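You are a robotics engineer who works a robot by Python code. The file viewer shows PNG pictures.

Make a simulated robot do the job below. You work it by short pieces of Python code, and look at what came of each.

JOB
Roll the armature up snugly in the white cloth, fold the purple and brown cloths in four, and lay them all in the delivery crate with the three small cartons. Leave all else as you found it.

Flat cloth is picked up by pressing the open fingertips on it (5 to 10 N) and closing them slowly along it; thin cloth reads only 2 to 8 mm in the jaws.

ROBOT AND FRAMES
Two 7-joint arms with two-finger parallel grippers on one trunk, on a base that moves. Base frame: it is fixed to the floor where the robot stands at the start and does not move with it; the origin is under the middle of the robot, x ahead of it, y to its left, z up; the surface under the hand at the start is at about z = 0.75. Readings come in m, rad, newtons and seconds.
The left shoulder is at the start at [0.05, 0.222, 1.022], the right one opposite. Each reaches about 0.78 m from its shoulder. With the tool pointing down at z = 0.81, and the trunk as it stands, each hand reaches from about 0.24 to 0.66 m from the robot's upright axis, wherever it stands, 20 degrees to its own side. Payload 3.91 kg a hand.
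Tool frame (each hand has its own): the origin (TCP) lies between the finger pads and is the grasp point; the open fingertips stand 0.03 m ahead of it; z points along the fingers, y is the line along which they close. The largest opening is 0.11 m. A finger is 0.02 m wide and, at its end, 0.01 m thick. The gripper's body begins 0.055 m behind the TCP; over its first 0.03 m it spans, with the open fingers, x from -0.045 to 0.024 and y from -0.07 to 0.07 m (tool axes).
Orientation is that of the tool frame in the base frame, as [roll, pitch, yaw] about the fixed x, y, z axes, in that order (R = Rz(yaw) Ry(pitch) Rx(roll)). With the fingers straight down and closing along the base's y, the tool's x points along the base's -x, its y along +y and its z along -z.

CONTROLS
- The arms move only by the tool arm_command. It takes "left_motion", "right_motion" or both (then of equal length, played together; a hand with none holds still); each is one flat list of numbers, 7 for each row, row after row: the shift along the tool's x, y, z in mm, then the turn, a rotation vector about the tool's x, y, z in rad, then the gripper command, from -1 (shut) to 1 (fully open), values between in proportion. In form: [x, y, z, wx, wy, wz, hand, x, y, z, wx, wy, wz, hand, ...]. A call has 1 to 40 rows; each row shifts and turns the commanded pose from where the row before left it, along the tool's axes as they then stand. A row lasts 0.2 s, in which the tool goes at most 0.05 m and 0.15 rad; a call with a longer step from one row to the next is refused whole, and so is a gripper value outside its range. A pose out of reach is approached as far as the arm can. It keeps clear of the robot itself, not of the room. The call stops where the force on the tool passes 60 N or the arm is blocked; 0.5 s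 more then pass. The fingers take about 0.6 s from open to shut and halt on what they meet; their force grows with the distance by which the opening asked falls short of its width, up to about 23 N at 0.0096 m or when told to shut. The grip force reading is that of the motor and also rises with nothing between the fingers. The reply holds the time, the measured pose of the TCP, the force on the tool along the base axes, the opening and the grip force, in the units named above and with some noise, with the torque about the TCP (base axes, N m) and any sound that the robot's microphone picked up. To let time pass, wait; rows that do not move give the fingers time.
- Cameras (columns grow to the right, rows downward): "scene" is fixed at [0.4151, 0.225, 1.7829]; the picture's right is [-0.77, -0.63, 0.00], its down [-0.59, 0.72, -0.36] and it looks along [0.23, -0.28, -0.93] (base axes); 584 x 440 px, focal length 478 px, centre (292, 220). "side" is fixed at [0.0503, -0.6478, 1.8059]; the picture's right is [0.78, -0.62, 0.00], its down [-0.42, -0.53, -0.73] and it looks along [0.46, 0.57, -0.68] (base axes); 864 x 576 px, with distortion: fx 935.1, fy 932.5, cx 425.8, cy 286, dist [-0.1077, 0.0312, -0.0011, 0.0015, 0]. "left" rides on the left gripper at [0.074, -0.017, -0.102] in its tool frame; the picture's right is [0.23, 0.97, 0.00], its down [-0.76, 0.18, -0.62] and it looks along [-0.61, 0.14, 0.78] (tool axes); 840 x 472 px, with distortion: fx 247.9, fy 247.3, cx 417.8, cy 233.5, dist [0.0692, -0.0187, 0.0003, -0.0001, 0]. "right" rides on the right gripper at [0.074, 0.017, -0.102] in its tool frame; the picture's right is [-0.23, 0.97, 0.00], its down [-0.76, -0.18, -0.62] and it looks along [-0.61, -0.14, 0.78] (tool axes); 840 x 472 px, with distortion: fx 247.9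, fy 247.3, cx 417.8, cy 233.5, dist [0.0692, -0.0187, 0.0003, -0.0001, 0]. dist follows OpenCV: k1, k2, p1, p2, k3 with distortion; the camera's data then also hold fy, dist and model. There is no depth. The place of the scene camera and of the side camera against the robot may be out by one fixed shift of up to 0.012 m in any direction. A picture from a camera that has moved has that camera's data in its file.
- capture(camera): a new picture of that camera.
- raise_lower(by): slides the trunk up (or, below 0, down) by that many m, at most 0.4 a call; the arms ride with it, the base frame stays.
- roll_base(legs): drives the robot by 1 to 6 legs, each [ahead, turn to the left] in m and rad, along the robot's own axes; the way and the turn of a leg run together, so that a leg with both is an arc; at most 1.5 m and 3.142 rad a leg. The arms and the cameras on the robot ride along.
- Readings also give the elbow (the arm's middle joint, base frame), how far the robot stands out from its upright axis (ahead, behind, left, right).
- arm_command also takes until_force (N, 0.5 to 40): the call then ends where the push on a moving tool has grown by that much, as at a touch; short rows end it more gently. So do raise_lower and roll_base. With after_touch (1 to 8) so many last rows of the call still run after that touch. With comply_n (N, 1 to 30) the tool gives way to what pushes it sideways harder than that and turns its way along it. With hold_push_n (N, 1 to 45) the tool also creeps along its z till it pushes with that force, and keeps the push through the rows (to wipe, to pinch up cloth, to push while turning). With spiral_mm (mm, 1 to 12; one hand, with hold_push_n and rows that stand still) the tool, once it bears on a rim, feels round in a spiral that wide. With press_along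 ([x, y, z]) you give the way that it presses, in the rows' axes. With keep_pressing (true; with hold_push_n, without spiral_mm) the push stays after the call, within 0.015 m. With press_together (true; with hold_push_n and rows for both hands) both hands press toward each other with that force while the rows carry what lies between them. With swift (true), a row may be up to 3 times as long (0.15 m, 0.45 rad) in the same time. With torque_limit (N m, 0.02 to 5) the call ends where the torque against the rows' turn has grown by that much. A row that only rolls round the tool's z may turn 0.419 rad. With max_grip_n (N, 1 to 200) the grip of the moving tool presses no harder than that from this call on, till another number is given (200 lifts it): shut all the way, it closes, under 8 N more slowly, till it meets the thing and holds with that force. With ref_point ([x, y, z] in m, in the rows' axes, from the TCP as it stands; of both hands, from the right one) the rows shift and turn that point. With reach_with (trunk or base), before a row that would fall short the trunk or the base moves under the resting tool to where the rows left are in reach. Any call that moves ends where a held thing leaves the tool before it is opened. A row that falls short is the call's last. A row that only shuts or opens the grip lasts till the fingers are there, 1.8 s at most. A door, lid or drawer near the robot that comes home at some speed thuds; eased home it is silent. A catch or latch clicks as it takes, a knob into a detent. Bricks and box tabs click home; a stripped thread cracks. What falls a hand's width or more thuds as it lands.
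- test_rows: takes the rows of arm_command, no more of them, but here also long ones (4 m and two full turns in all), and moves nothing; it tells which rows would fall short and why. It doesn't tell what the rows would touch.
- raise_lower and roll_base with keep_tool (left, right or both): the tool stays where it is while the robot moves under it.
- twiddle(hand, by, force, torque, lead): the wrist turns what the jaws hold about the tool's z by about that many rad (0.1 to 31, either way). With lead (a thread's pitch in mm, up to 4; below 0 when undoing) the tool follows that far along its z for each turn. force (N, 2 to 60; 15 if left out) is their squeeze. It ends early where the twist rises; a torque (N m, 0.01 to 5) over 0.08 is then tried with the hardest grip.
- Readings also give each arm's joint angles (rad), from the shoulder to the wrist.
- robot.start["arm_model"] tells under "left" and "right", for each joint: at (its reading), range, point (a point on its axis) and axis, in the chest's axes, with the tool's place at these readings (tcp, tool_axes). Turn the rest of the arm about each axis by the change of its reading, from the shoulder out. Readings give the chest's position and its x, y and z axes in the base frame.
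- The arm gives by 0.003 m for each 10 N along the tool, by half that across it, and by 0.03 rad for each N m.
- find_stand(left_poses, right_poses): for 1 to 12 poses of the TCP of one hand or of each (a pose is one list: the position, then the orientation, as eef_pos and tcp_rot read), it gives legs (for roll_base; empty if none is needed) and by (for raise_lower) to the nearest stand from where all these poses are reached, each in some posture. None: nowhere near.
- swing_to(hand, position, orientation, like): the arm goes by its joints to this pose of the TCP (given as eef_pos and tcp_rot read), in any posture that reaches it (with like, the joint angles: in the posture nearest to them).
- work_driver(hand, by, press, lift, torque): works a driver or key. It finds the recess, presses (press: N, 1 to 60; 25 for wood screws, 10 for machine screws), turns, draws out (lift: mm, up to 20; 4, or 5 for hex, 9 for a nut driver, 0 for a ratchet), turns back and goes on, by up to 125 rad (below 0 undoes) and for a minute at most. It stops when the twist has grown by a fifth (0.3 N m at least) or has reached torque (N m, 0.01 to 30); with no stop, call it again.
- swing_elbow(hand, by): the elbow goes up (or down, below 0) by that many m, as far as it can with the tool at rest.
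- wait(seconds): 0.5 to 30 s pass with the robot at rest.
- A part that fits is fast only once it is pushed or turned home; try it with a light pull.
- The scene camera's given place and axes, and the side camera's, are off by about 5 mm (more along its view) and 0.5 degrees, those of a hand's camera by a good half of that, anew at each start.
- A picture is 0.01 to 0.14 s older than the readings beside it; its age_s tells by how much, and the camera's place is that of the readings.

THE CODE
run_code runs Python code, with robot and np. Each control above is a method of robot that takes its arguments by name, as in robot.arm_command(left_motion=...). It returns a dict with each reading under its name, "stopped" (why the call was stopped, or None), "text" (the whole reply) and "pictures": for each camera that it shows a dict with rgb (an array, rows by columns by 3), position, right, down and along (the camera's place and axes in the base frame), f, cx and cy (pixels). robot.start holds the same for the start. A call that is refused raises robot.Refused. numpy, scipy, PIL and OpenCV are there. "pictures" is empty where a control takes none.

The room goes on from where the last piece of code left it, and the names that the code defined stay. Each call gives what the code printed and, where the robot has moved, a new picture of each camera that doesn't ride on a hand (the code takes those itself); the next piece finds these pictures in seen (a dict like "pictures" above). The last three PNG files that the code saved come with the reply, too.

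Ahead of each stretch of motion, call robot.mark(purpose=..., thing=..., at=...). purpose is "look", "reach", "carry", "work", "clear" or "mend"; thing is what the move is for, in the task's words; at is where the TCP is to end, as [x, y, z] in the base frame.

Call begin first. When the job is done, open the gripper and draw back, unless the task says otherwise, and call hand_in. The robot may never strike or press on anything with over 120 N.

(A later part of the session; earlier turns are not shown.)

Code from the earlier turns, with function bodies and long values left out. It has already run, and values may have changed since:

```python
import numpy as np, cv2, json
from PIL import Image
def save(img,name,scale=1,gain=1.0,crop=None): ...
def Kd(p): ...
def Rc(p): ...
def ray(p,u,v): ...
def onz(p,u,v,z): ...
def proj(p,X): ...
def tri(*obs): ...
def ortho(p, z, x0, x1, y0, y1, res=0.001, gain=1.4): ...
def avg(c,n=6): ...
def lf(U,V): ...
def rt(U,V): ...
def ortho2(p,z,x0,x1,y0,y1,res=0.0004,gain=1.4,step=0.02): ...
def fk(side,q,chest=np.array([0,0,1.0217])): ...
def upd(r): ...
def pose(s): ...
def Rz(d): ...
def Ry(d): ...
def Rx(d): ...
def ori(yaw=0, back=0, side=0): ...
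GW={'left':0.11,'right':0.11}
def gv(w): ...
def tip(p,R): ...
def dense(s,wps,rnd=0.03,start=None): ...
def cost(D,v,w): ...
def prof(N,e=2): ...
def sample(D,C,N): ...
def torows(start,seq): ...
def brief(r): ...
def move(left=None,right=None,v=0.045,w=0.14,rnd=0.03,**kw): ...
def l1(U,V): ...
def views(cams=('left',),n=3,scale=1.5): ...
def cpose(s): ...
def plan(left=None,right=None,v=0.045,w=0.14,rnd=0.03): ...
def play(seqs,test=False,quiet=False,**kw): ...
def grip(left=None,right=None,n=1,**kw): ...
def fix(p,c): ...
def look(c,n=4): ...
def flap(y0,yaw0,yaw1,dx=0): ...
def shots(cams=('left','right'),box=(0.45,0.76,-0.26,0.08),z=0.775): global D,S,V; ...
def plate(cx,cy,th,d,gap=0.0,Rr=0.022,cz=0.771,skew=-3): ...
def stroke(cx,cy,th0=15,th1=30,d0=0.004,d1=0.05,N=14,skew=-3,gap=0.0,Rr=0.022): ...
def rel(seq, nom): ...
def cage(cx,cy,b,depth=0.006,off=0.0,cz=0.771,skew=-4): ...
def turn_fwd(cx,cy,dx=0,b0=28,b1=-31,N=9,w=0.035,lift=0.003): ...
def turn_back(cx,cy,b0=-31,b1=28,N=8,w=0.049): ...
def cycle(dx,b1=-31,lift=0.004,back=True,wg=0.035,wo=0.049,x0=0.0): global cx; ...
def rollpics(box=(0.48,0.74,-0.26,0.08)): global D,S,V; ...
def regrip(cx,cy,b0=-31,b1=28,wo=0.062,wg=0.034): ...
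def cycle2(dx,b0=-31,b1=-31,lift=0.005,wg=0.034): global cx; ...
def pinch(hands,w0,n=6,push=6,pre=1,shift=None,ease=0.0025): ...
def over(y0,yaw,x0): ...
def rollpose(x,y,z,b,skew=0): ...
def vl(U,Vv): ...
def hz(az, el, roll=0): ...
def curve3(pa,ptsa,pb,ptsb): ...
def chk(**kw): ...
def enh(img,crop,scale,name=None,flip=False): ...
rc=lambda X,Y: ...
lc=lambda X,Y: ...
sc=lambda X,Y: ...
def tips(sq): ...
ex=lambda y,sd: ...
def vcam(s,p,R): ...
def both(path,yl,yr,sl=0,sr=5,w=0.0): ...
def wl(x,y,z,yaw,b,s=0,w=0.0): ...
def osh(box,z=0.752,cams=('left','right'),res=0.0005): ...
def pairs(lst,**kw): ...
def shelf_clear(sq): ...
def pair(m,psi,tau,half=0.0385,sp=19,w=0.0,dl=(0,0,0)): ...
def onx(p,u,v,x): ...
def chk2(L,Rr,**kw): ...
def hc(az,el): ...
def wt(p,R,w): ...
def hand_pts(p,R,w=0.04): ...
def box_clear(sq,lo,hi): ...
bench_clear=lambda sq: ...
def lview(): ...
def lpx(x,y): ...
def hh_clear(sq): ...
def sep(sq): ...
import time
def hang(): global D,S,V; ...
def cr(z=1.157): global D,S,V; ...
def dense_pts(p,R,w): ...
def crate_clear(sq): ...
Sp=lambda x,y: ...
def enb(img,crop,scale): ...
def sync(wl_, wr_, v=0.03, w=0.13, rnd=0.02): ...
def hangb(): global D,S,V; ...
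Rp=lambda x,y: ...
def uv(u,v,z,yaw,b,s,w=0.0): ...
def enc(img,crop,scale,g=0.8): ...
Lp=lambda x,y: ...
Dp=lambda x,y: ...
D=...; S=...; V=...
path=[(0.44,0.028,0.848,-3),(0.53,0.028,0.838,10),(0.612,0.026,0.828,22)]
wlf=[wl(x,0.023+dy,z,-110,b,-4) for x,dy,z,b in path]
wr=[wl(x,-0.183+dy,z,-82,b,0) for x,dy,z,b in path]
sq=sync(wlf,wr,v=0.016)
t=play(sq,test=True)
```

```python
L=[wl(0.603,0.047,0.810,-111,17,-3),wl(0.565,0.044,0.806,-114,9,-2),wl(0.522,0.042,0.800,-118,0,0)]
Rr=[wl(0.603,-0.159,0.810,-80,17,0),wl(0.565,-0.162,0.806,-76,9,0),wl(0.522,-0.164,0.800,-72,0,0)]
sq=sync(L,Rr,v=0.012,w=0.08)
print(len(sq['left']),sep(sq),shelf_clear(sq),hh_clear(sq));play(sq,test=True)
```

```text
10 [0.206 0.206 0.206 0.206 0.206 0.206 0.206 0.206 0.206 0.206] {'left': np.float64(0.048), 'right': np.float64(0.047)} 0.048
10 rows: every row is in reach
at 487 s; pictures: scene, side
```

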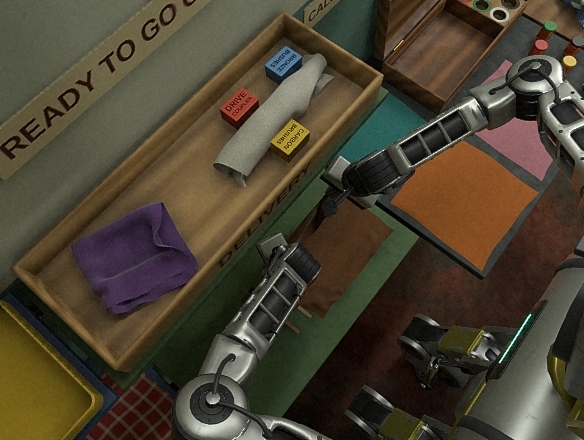

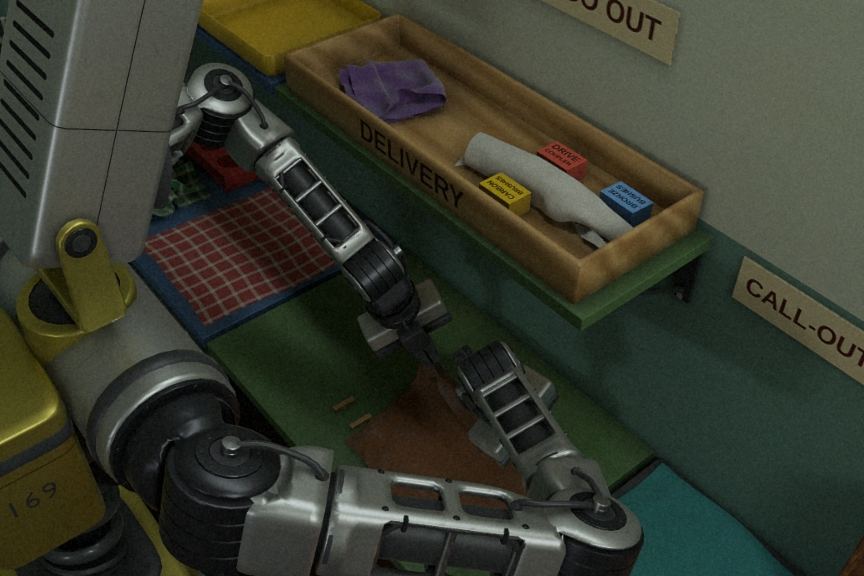

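```python
L=[wl(0.603,0.047,0.810,-111,17,-3),wl(0.568,0.044,0.805,-114,9,-2),wl(0.530,0.042,0.797,-118,0,0)]
Rr=[wl(0.603,-0.159,0.810,-80,17,0),wl(0.568,-0.162,0.805,-76,9,0),wl(0.530,-0.164,0.797,-72,0,0)]
sq=sync(L,Rr,v=0.012,w=0.08)
robot.mark(purpose='work',thing='brown cloth',at=[float(x) for x in L[-1][0]])
r=play(sq)
hangb()
Image.fromarray(np.hstack([ortho2(p,0.754,0.42,0.66,-0.24,0.10,0.0006) for p in(V['left'],V['right'],S)])).save('o.png')
```

```text
left [0.5298 0.0416 0.8251] z [-0. -0. -1.] x [ 0.47  0.88 -0.  ] w 0.002 g 15.5 F [0.0, 0.5, -3.3] el [0.471, 0.284, 1.161] q [1.51, 0.267, -2.086, 1.634, 1.468, -1.044, -0.653]
right [ 0.5301 -0.1644  0.8255] z [ 0.    0.01 -1.  ] x [-0.31  0.95  0.01] w 0.002 g 17.0 F [1.0, 1.6, -0.2] el [0.403, -0.406, 1.114] q [1.265, 0.73, -1.77, 1.808, -1.902, 1.232, -0.726]
t 489.7 stopped None chest [0.1304, 0.0, 1.189] ["left joints allow a turn about the tool's z of: [2.269, -3.665]", "right joints allow a turn about the tool's z of: [3.84, -2.269]"]
at 490 s; pictures: scene, side, l.png, a.png, o.png
```

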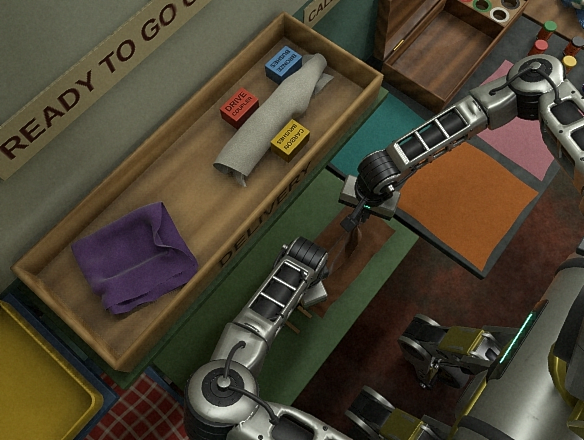

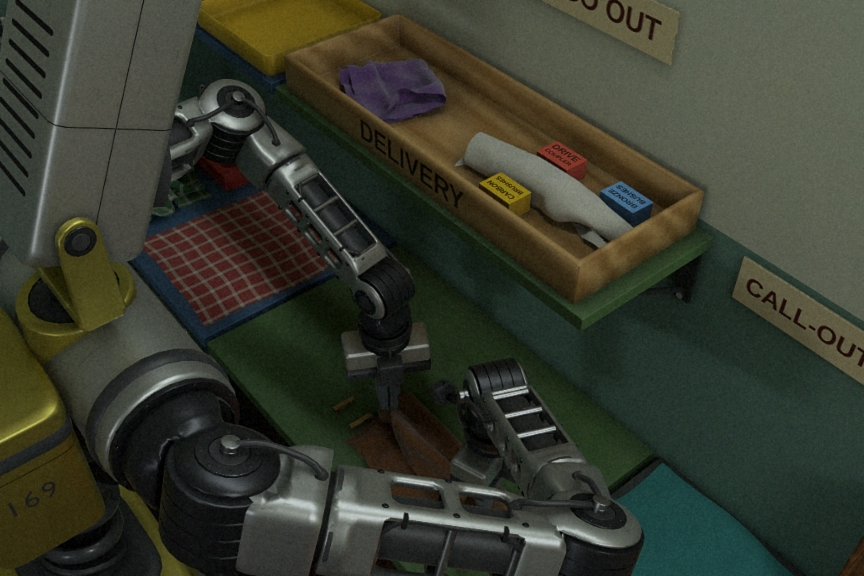

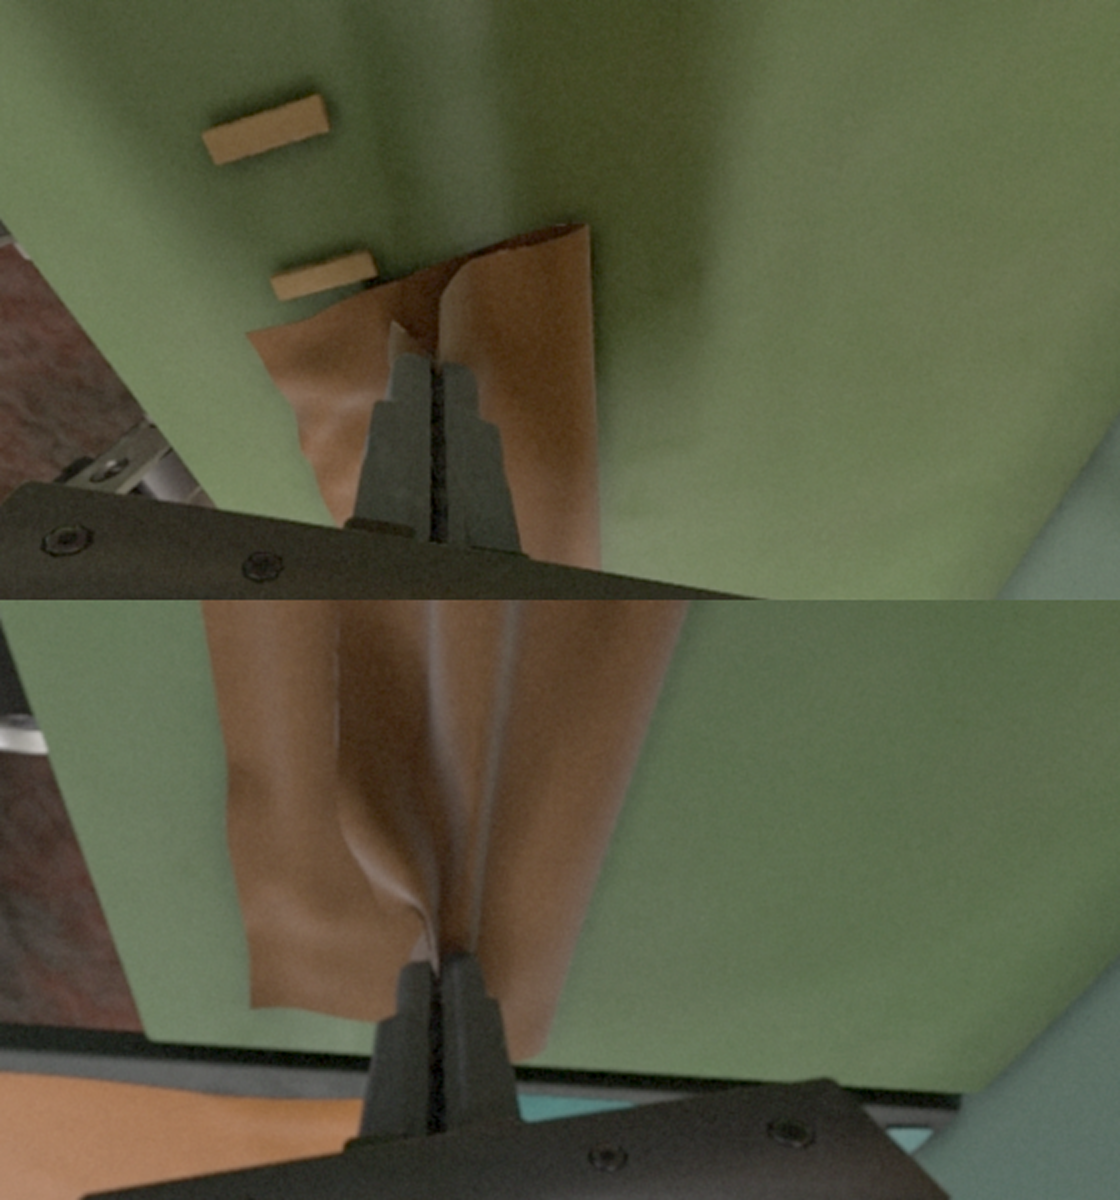

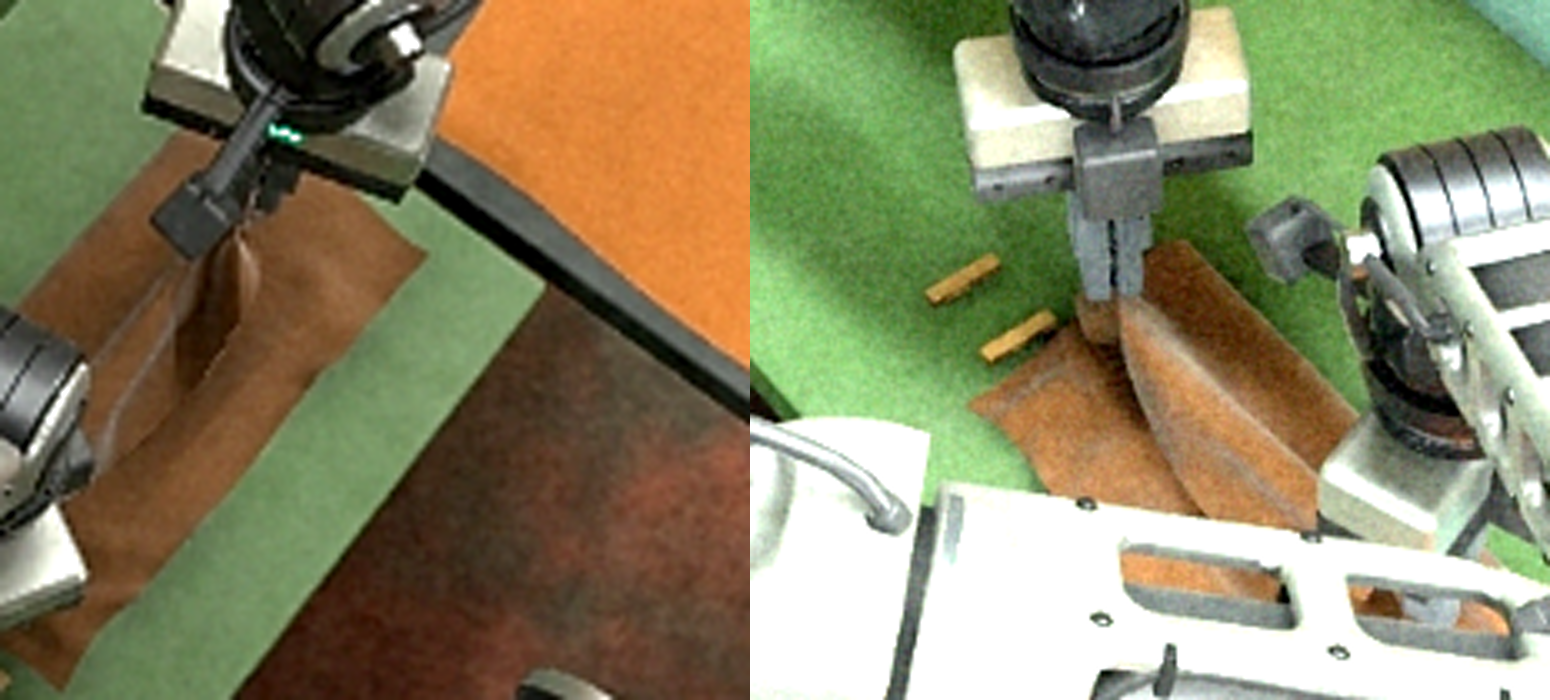

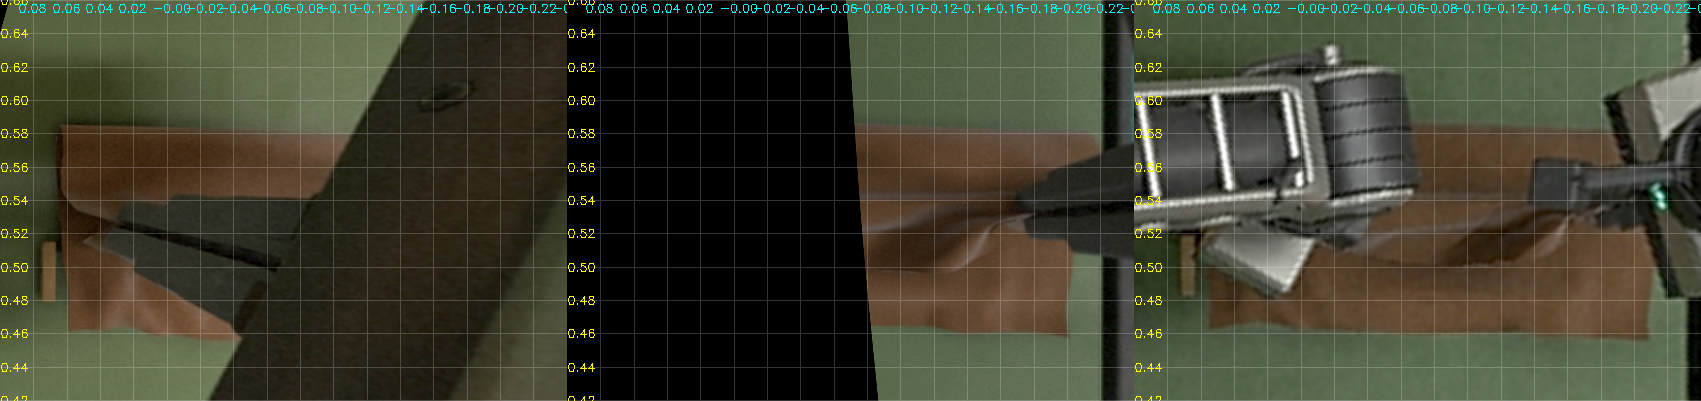

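```python
L=[wl(0.515,0.042,0.795,-119,-3,0),wl(0.501,0.042,0.787,-120,-6,0)]
Rr=[wl(0.515,-0.165,0.795,-71,-3,0),wl(0.500,-0.166,0.787,-70,-6,0)]
sq=sync(L,Rr,v=0.010,w=0.08)
print(len(sq['left']),sep(sq),hh_clear(sq))
robot.mark(purpose='work',thing='brown cloth',at=[float(x) for x in L[-1][0]])
r=play(sq)
hangb()
def ob(z=0.754,cams=('left','right','S')):
    Image.fromarray(np.hstack([ortho2({'S':S,'D':D}.get(c) or V[c],z,0.42,0.62,-0.24,0.10,0.0006) for c in cams])).save('o.png')
ob()
```

```text
5 [0.206 0.207 0.207 0.208 0.208] 0.048
left [0.5039 0.0413 0.8155] z [-0.1  -0.   -0.99] x [ 0.5   0.86 -0.05] w 0.002 g 15.4 F [-1.7, -1.7, -2.2] el [0.469, 0.285, 1.15] q [1.468, 0.272, -2.073, 1.639, 1.534, -1.068, -0.723]
right [ 0.5028 -0.1658  0.8151] z [-0.1   0.01 -0.99] x [-0.33  0.94  0.04] w 0.002 g 18.0 F [-1.0, 2.1, -0.6] el [0.401, -0.407, 1.109] q [1.239, 0.733, -1.78, 1.813, -1.833, 1.26, -0.775]
t 491.2 stopped None chest [0.1304, 0.0, 1.189] ["left joints allow a turn about the tool's z of: [2.269, -3.665]", "right joints allow a turn about the tool's z of: [3.84, -2.269]"]
at 491 s; pictures: scene, side, l.png, a.png, o.png
```

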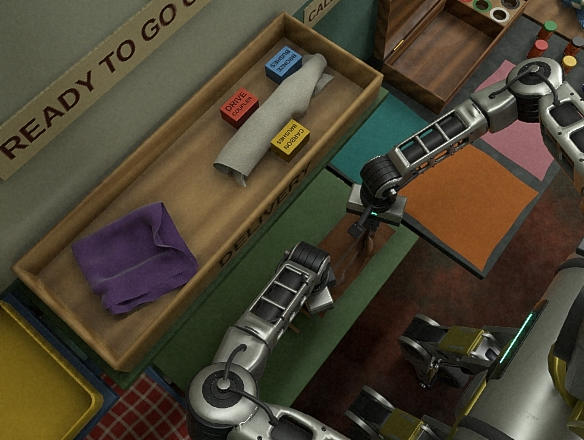

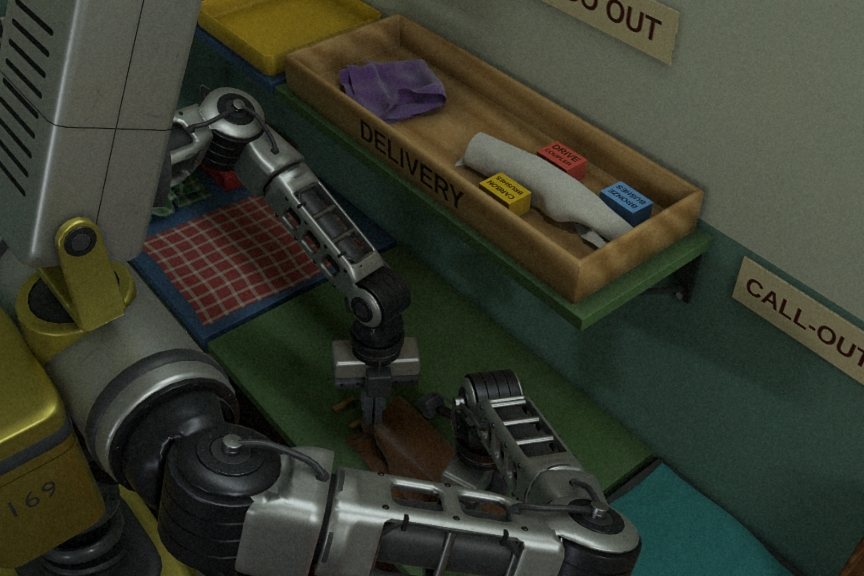

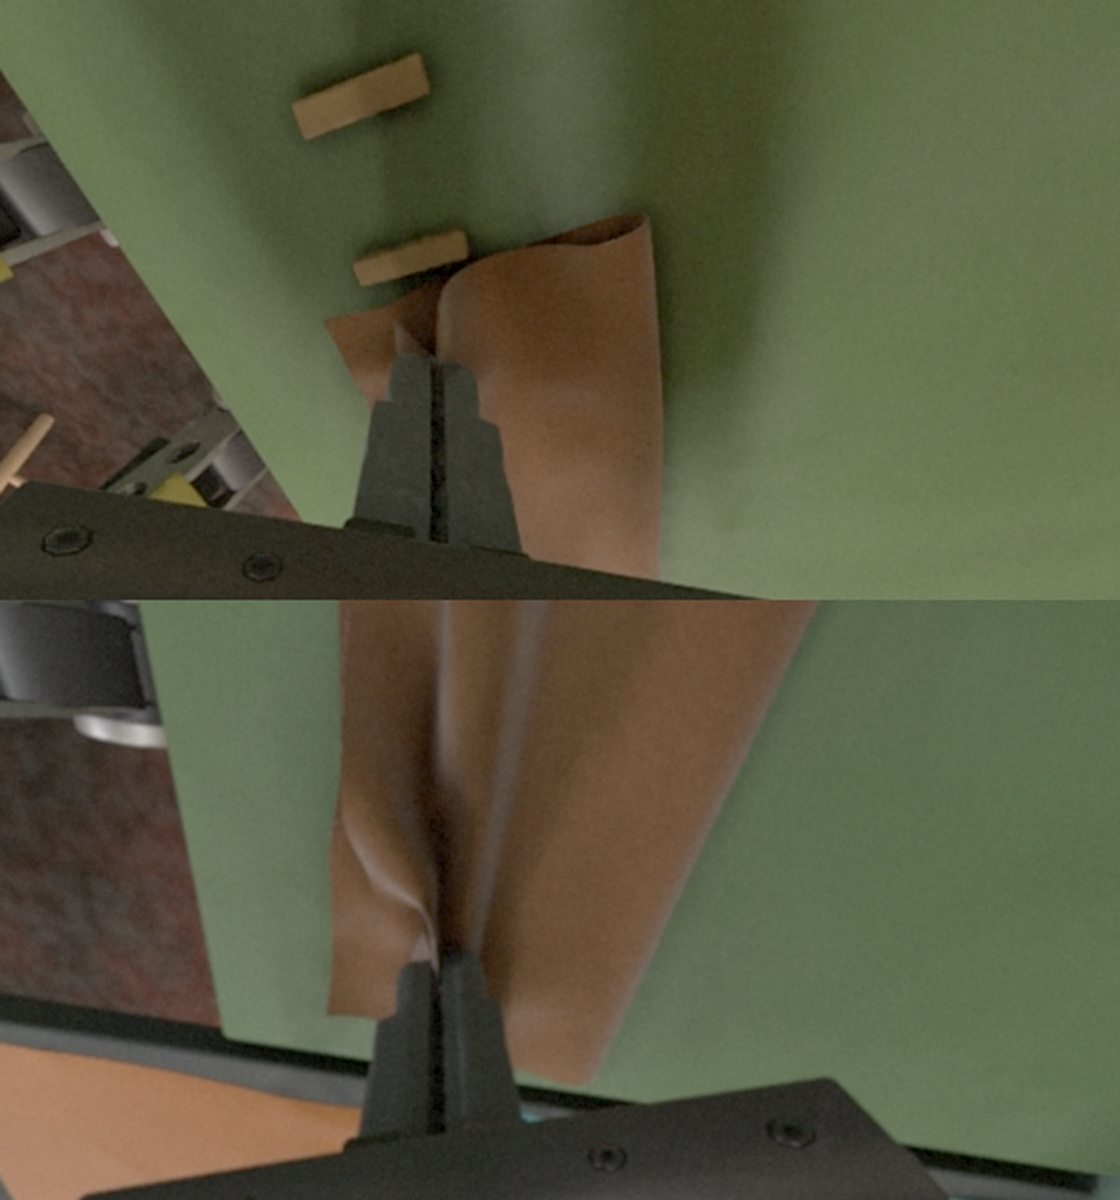

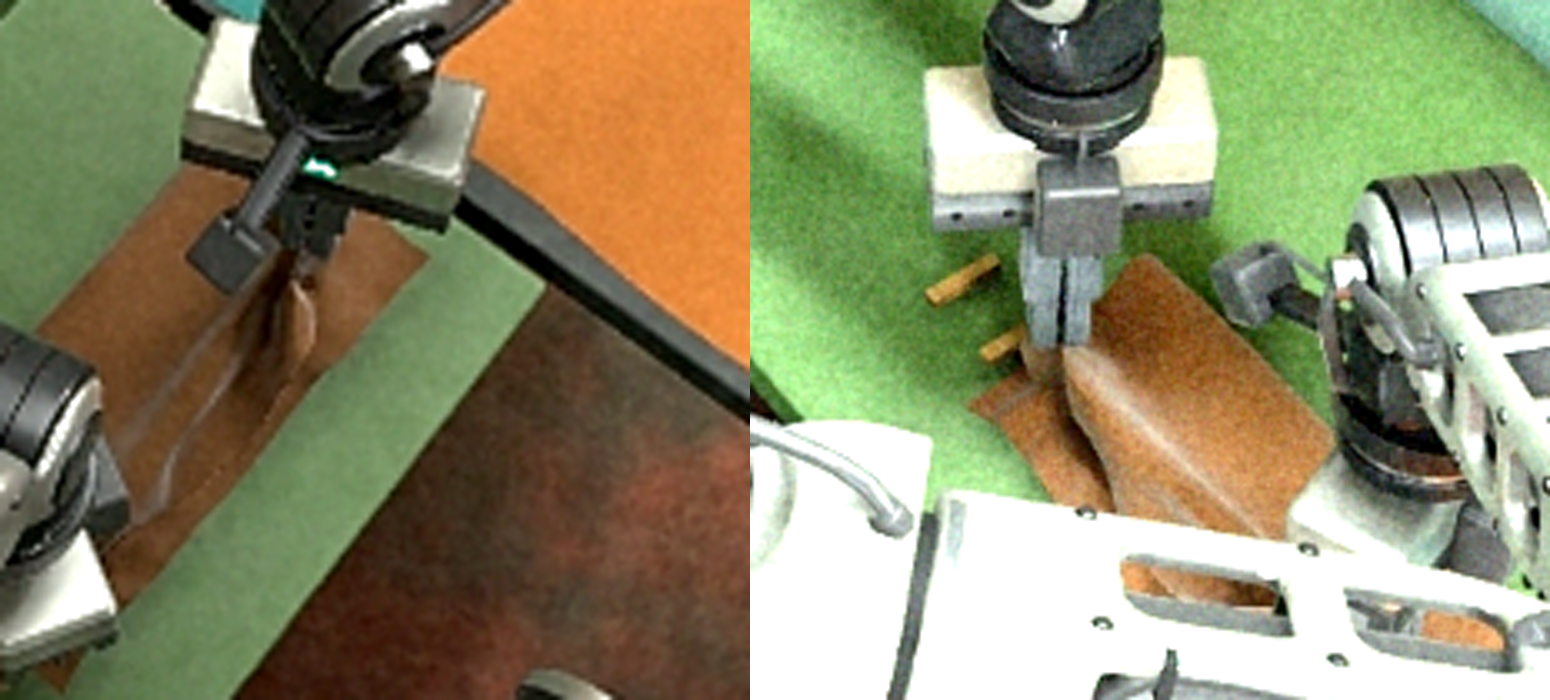

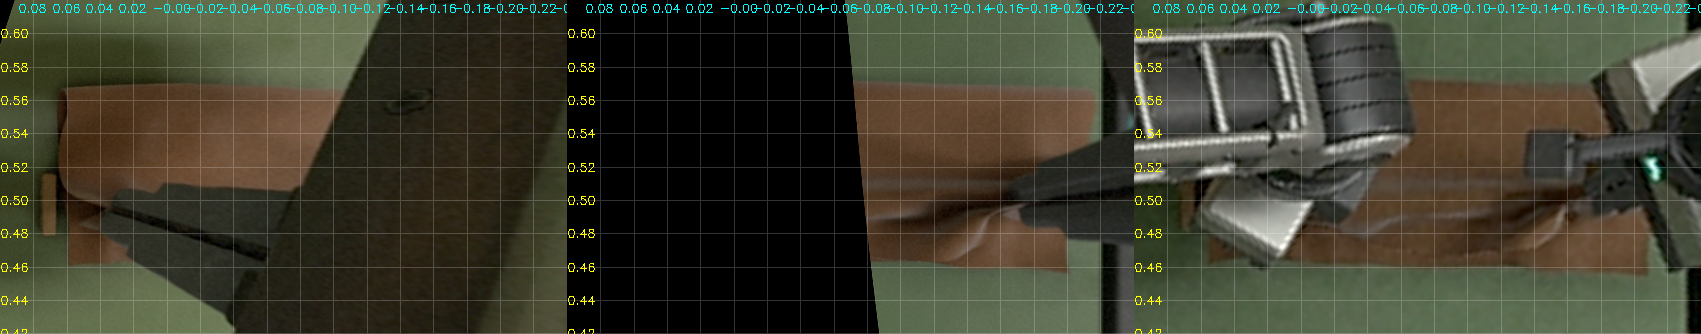

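```python
L=[wl(0.504,0.042,0.776,-121,-4,0),wl(0.508,0.042,0.765,-122,-2,0)]
Rr=[wl(0.503,-0.167,0.776,-68,-4,0),wl(0.507,-0.168,0.764,-66,-2,0)]
sq=sync(L,Rr,v=0.008,w=0.08)
print(len(sq['left']),sep(sq),hh_clear(sq))
robot.mark(purpose='work',thing='brown cloth',at=[float(x) for x in L[-1][0]])
r=play(sq)
hangb();ob()
```

```text
5 [0.208 0.209 0.209 0.21  0.21 ] 0.05
left [0.5097 0.041  0.7933] z [-0.03  0.   -1.  ] x [ 0.53  0.85 -0.02] w 0.002 g 15.6 F [-1.3, -1.6, 2.9] el [0.47, 0.277, 1.143] q [1.454, 0.243, -2.129, 1.621, 1.442, -1.0, -0.693]
right [ 0.5079 -0.1674  0.7922] z [-0.03  0.01 -1.  ] x [-0.4   0.92  0.02] w 0.002 g 17.3 F [-2.2, 1.9, -1.0] el [0.398, -0.406, 1.099] q [1.204, 0.728, -1.81, 1.799, -1.936, 1.189, -0.815]
t 492.7 stopped None chest [0.1304, 0.0, 1.1872] ["left joints allow a turn about the tool's z of: [2.269, -3.84]", "right joints allow a turn about the tool's z of: [4.014, -2.269]"]
at 493 s; pictures: scene, side, l.png, a.png, o.png
```

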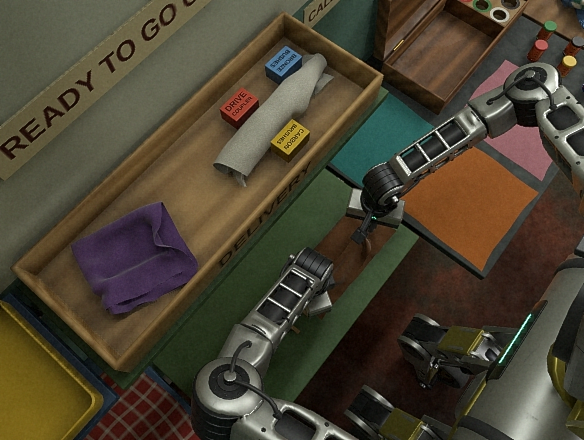

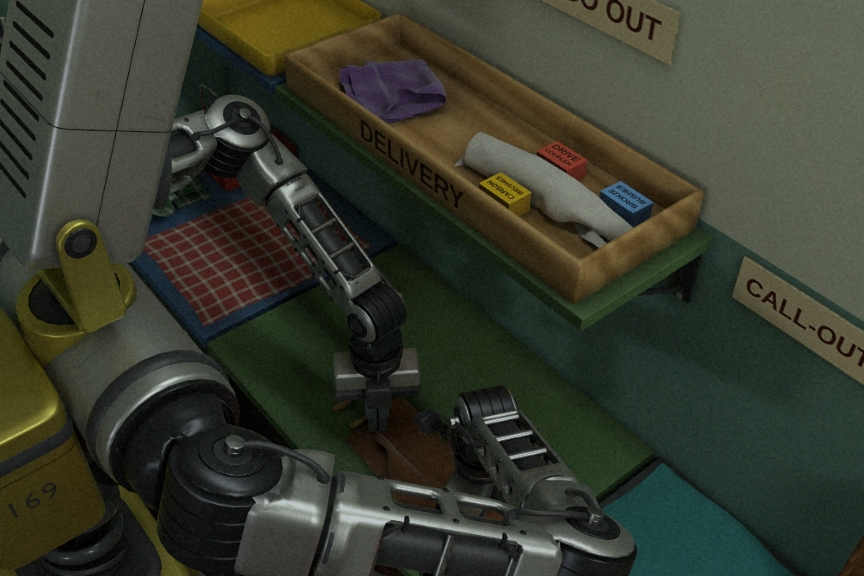

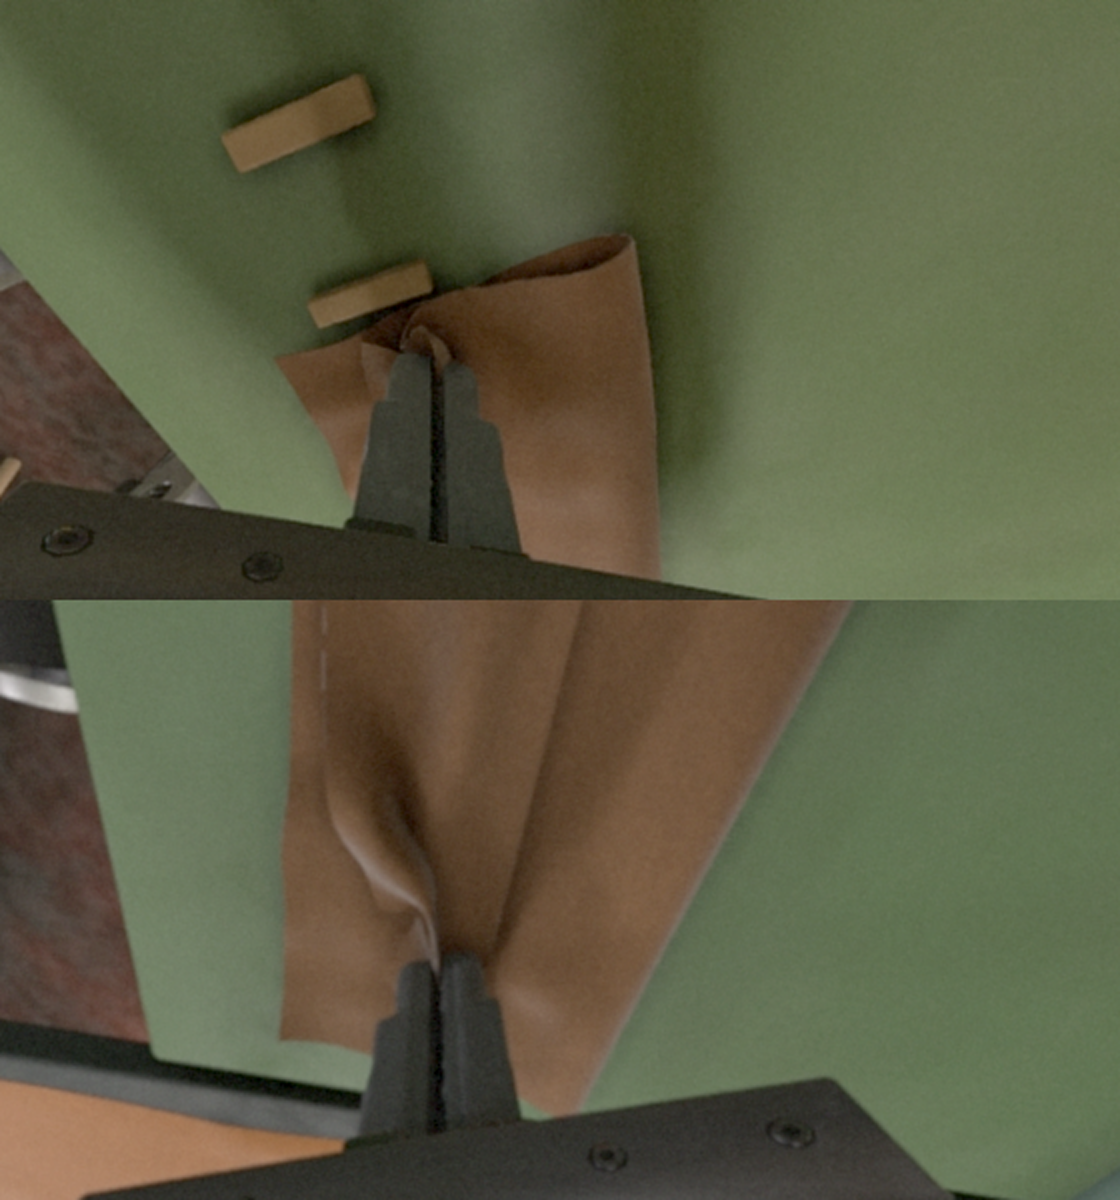

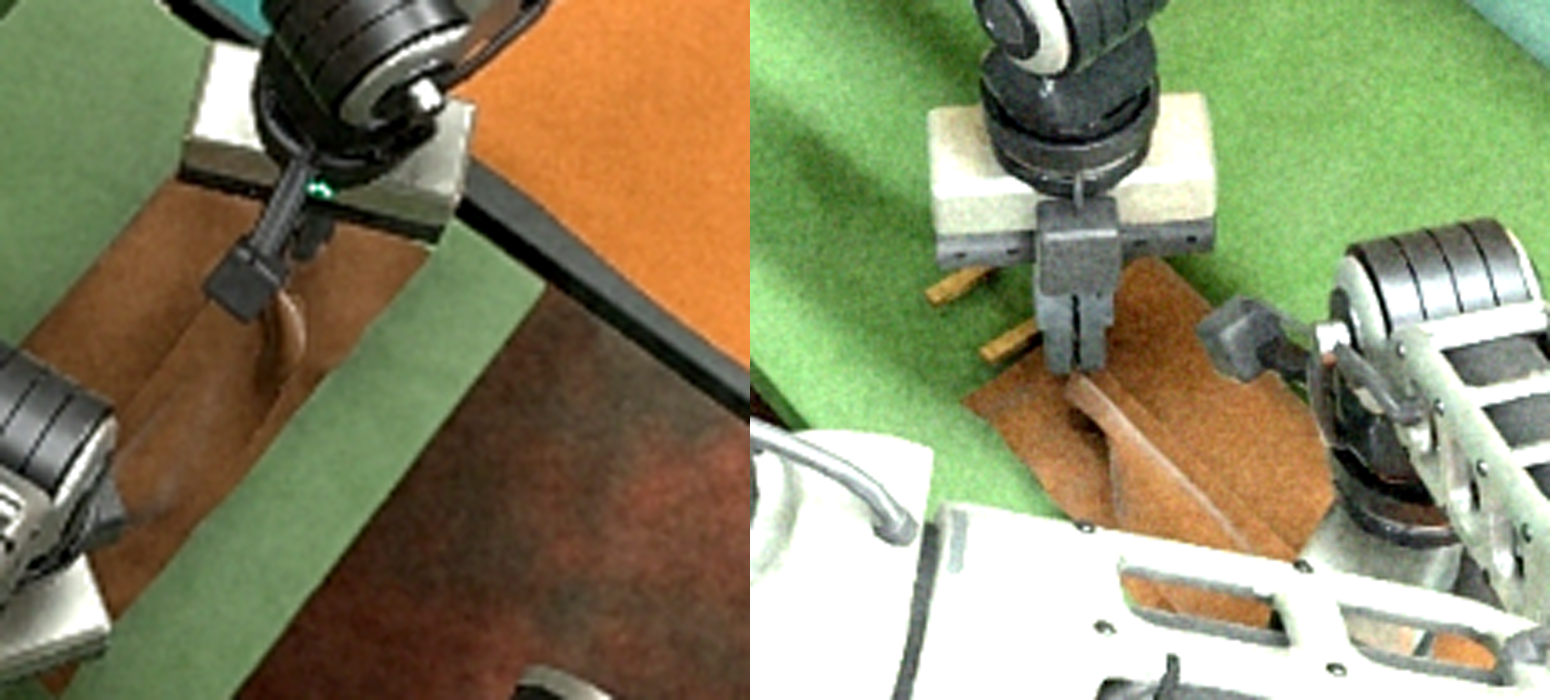

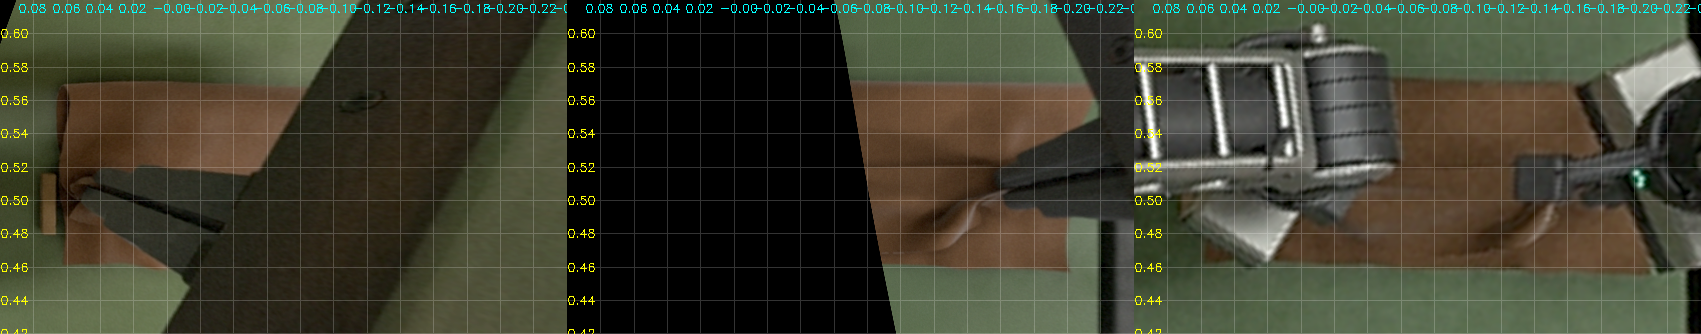

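```python
L=[wl(0.499,0.042,0.772,-122,-4,0),wl(0.487,0.041,0.772,-122,-4,0),wl(0.488,0.041,0.764,-122,-2,0)]
Rr=[wl(0.498,-0.168,0.772,-65,-4,0),wl(0.485,-0.169,0.772,-64,-4,0),wl(0.486,-0.169,0.763,-63,-2,0)]
sq=sync(L,Rr,v=0.008,w=0.08)
print(len(sq['left']),sep(sq),hh_clear(sq))
robot.mark(purpose='work',thing='brown cloth',at=[float(x) for x in L[-1][0]])
r=play(sq)
hangb();ob()
```

```text
6 [0.21 0.21 0.21 0.21 0.21 0.21] 0.053
left [0.4899 0.0403 0.7927] z [-0.04  0.   -1.  ] x [ 0.53  0.85 -0.02] w 0.002 g 15.7 F [-1.4, -2.6, 0.8] el [0.47, 0.279, 1.142] q [1.452, 0.25, -2.138, 1.691, 1.396, -1.004, -0.614]
right [ 0.4875 -0.1683  0.7919] z [-0.03  0.01 -1.  ] x [-0.45  0.89  0.02] w 0.002 g 17.4 F [-1.4, 0.2, -0.4] el [0.392, -0.413, 1.098] q [1.196, 0.761, -1.827, 1.88, -1.984, 1.189, -0.806]
t 494.4 stopped None chest [0.1304, 0.0, 1.1872] ["left joints allow a turn about the tool's z of: [2.269, -3.665]", "right joints allow a turn about the tool's z of: [4.014, -2.269]"]
at 494 s; pictures: scene, side, l.png, a.png, o.png
```

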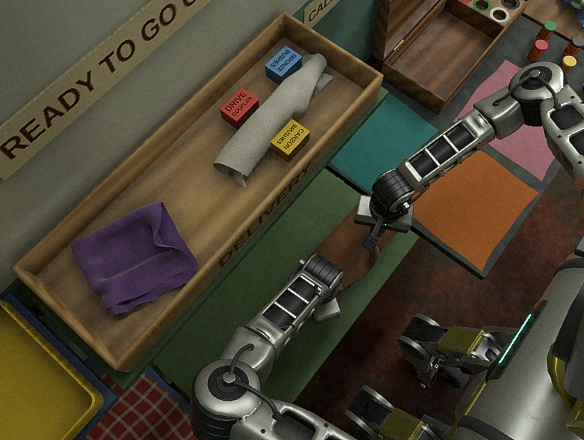

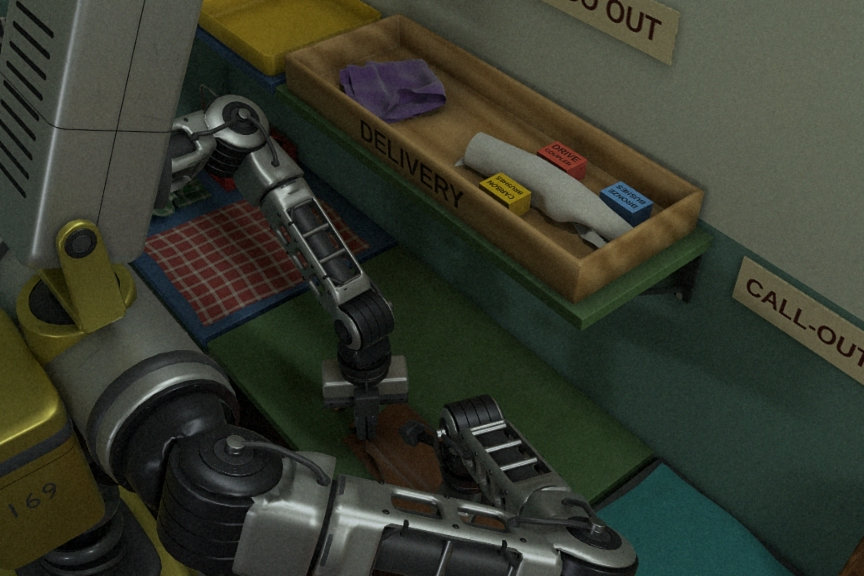

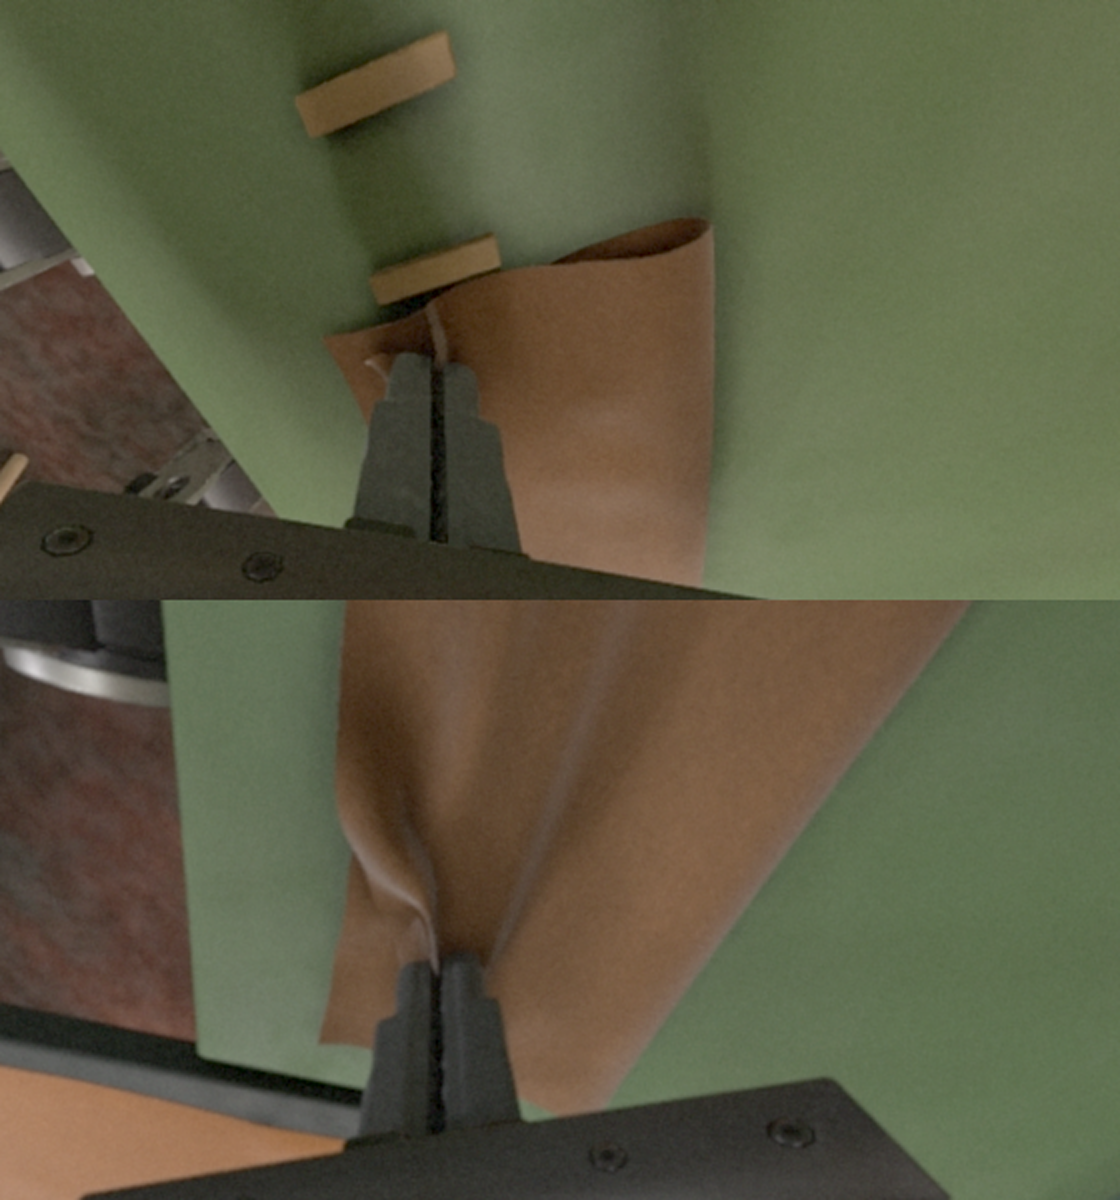

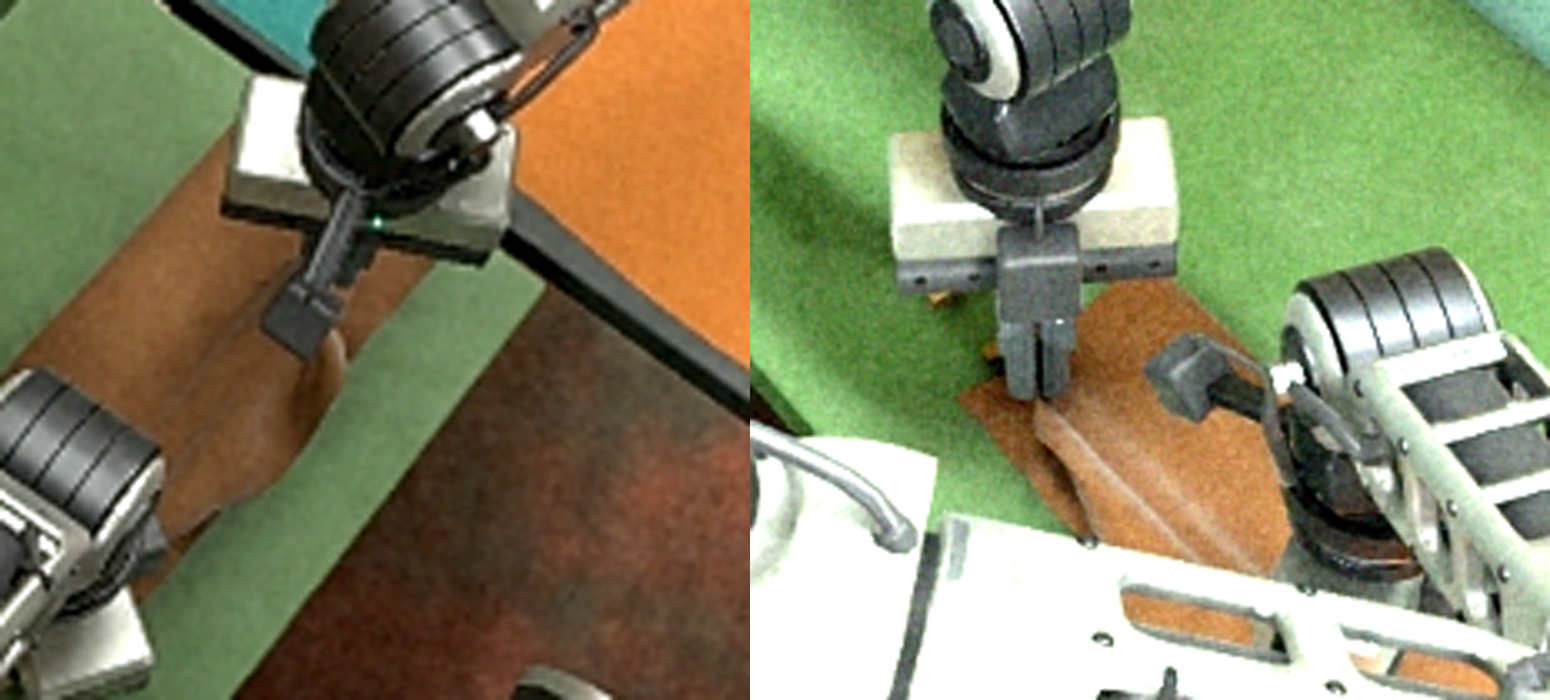

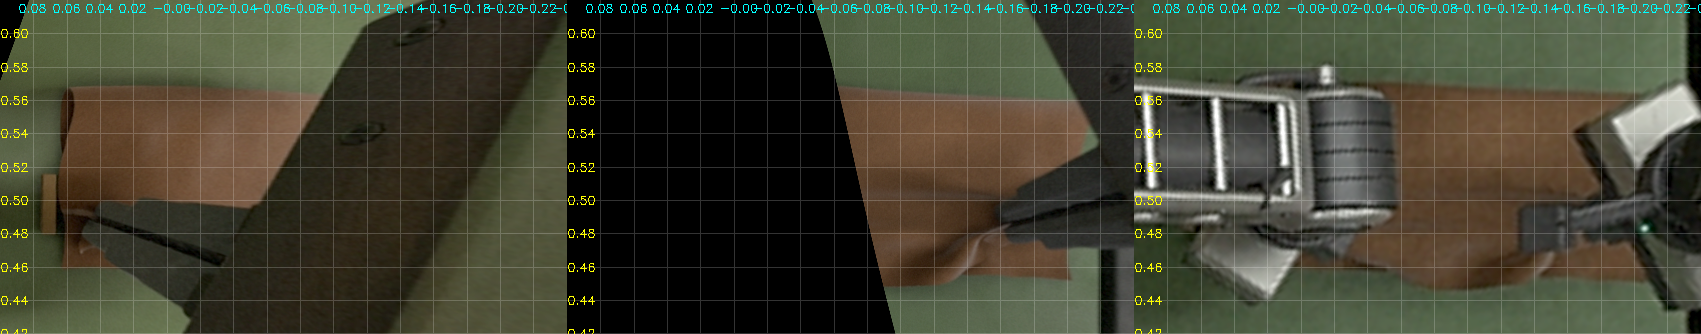

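```python
robot.mark(purpose='clear',thing='brown cloth',at=[0.492,0.02,0.88])
L=[wl(0.488,0.040,0.765,-122,-2,0,0.018),wl(0.488,0.039,0.768,-122,-2,0,0.036)]
Rr=[wl(0.486,-0.169,0.764,-63,-2,0,0.018),wl(0.486,-0.169,0.767,-63,-2,0,0.036)]
sq={'left':[L[0],L[1],L[1]],'right':[Rr[0],Rr[1],Rr[1]]}
r=play(sq)
L=[wl(0.489,0.039,0.795,-120,-1,0,0.04),wl(0.492,0.03,0.84,-100,0,0,0.05)]
Rr=[wl(0.486,-0.17,0.795,-62,-1,0,0.04),wl(0.48,-0.195,0.845,-48,3,5,0.04)]
sq=sync(L,Rr,v=0.02,w=0.12)
print(len(sq['left']),hh_clear(sq))
r=play(sq)
hangb();ob()
```

```text
left [0.4889 0.0394 0.7961] z [-0.04  0.   -1.  ] x [ 0.53  0.85 -0.02] w 0.0365 g 0.0 F [-1.6, 1.0, -2.4] el [0.47, 0.28, 1.144] q [1.457, 0.25, -2.133, 1.7, 1.4, -1.009, -0.609]
right [ 0.4874 -0.1691  0.7953] z [-0.03  0.01 -1.  ] x [-0.45  0.89  0.02] w 0.0357 g 0.1 F [0.2, -1.6, -2.4] el [0.391, -0.415, 1.1] q [1.201, 0.766, -1.824, 1.888, -1.979, 1.196, -0.806]
t 495.3 stopped None chest [0.1304, 0.0, 1.1871] ["left joints allow a turn about the tool's z of: [2.269, -3.665]", "right joints allow a turn about the tool's z of: [4.014, -2.269]"]
7 0.056
left [0.4917 0.0298 0.869 ] z [ 0. -0. -1.] x [ 0.17  0.99 -0.  ] w 0.0493 g 0.1 F [0.4, 1.4, -1.6] el [0.471, 0.289, 1.186] q [1.599, 0.284, -2.037, 1.836, 1.468, -1.121, -0.175]
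right [ 0.4786 -0.1978  0.8735] z [ 0.06  0.09 -0.99] x [-0.67  0.74  0.03] w 0.0397 g 0.1 F [1.1, -1.2, -4.2] el [0.348, -0.465, 1.143] q [1.337, 1.016, -1.772, 2.152, -1.925, 1.208, -1.101]
t 497.2 stopped None chest [0.1305, 0.0, 1.1869] ["left joints allow a turn about the tool's z of: [2.793, -3.142]", "right joints allow a turn about the tool's z of: [4.189, -1.92]"]
at 497 s; pictures: scene, side, l.png, a.png, o.png
```

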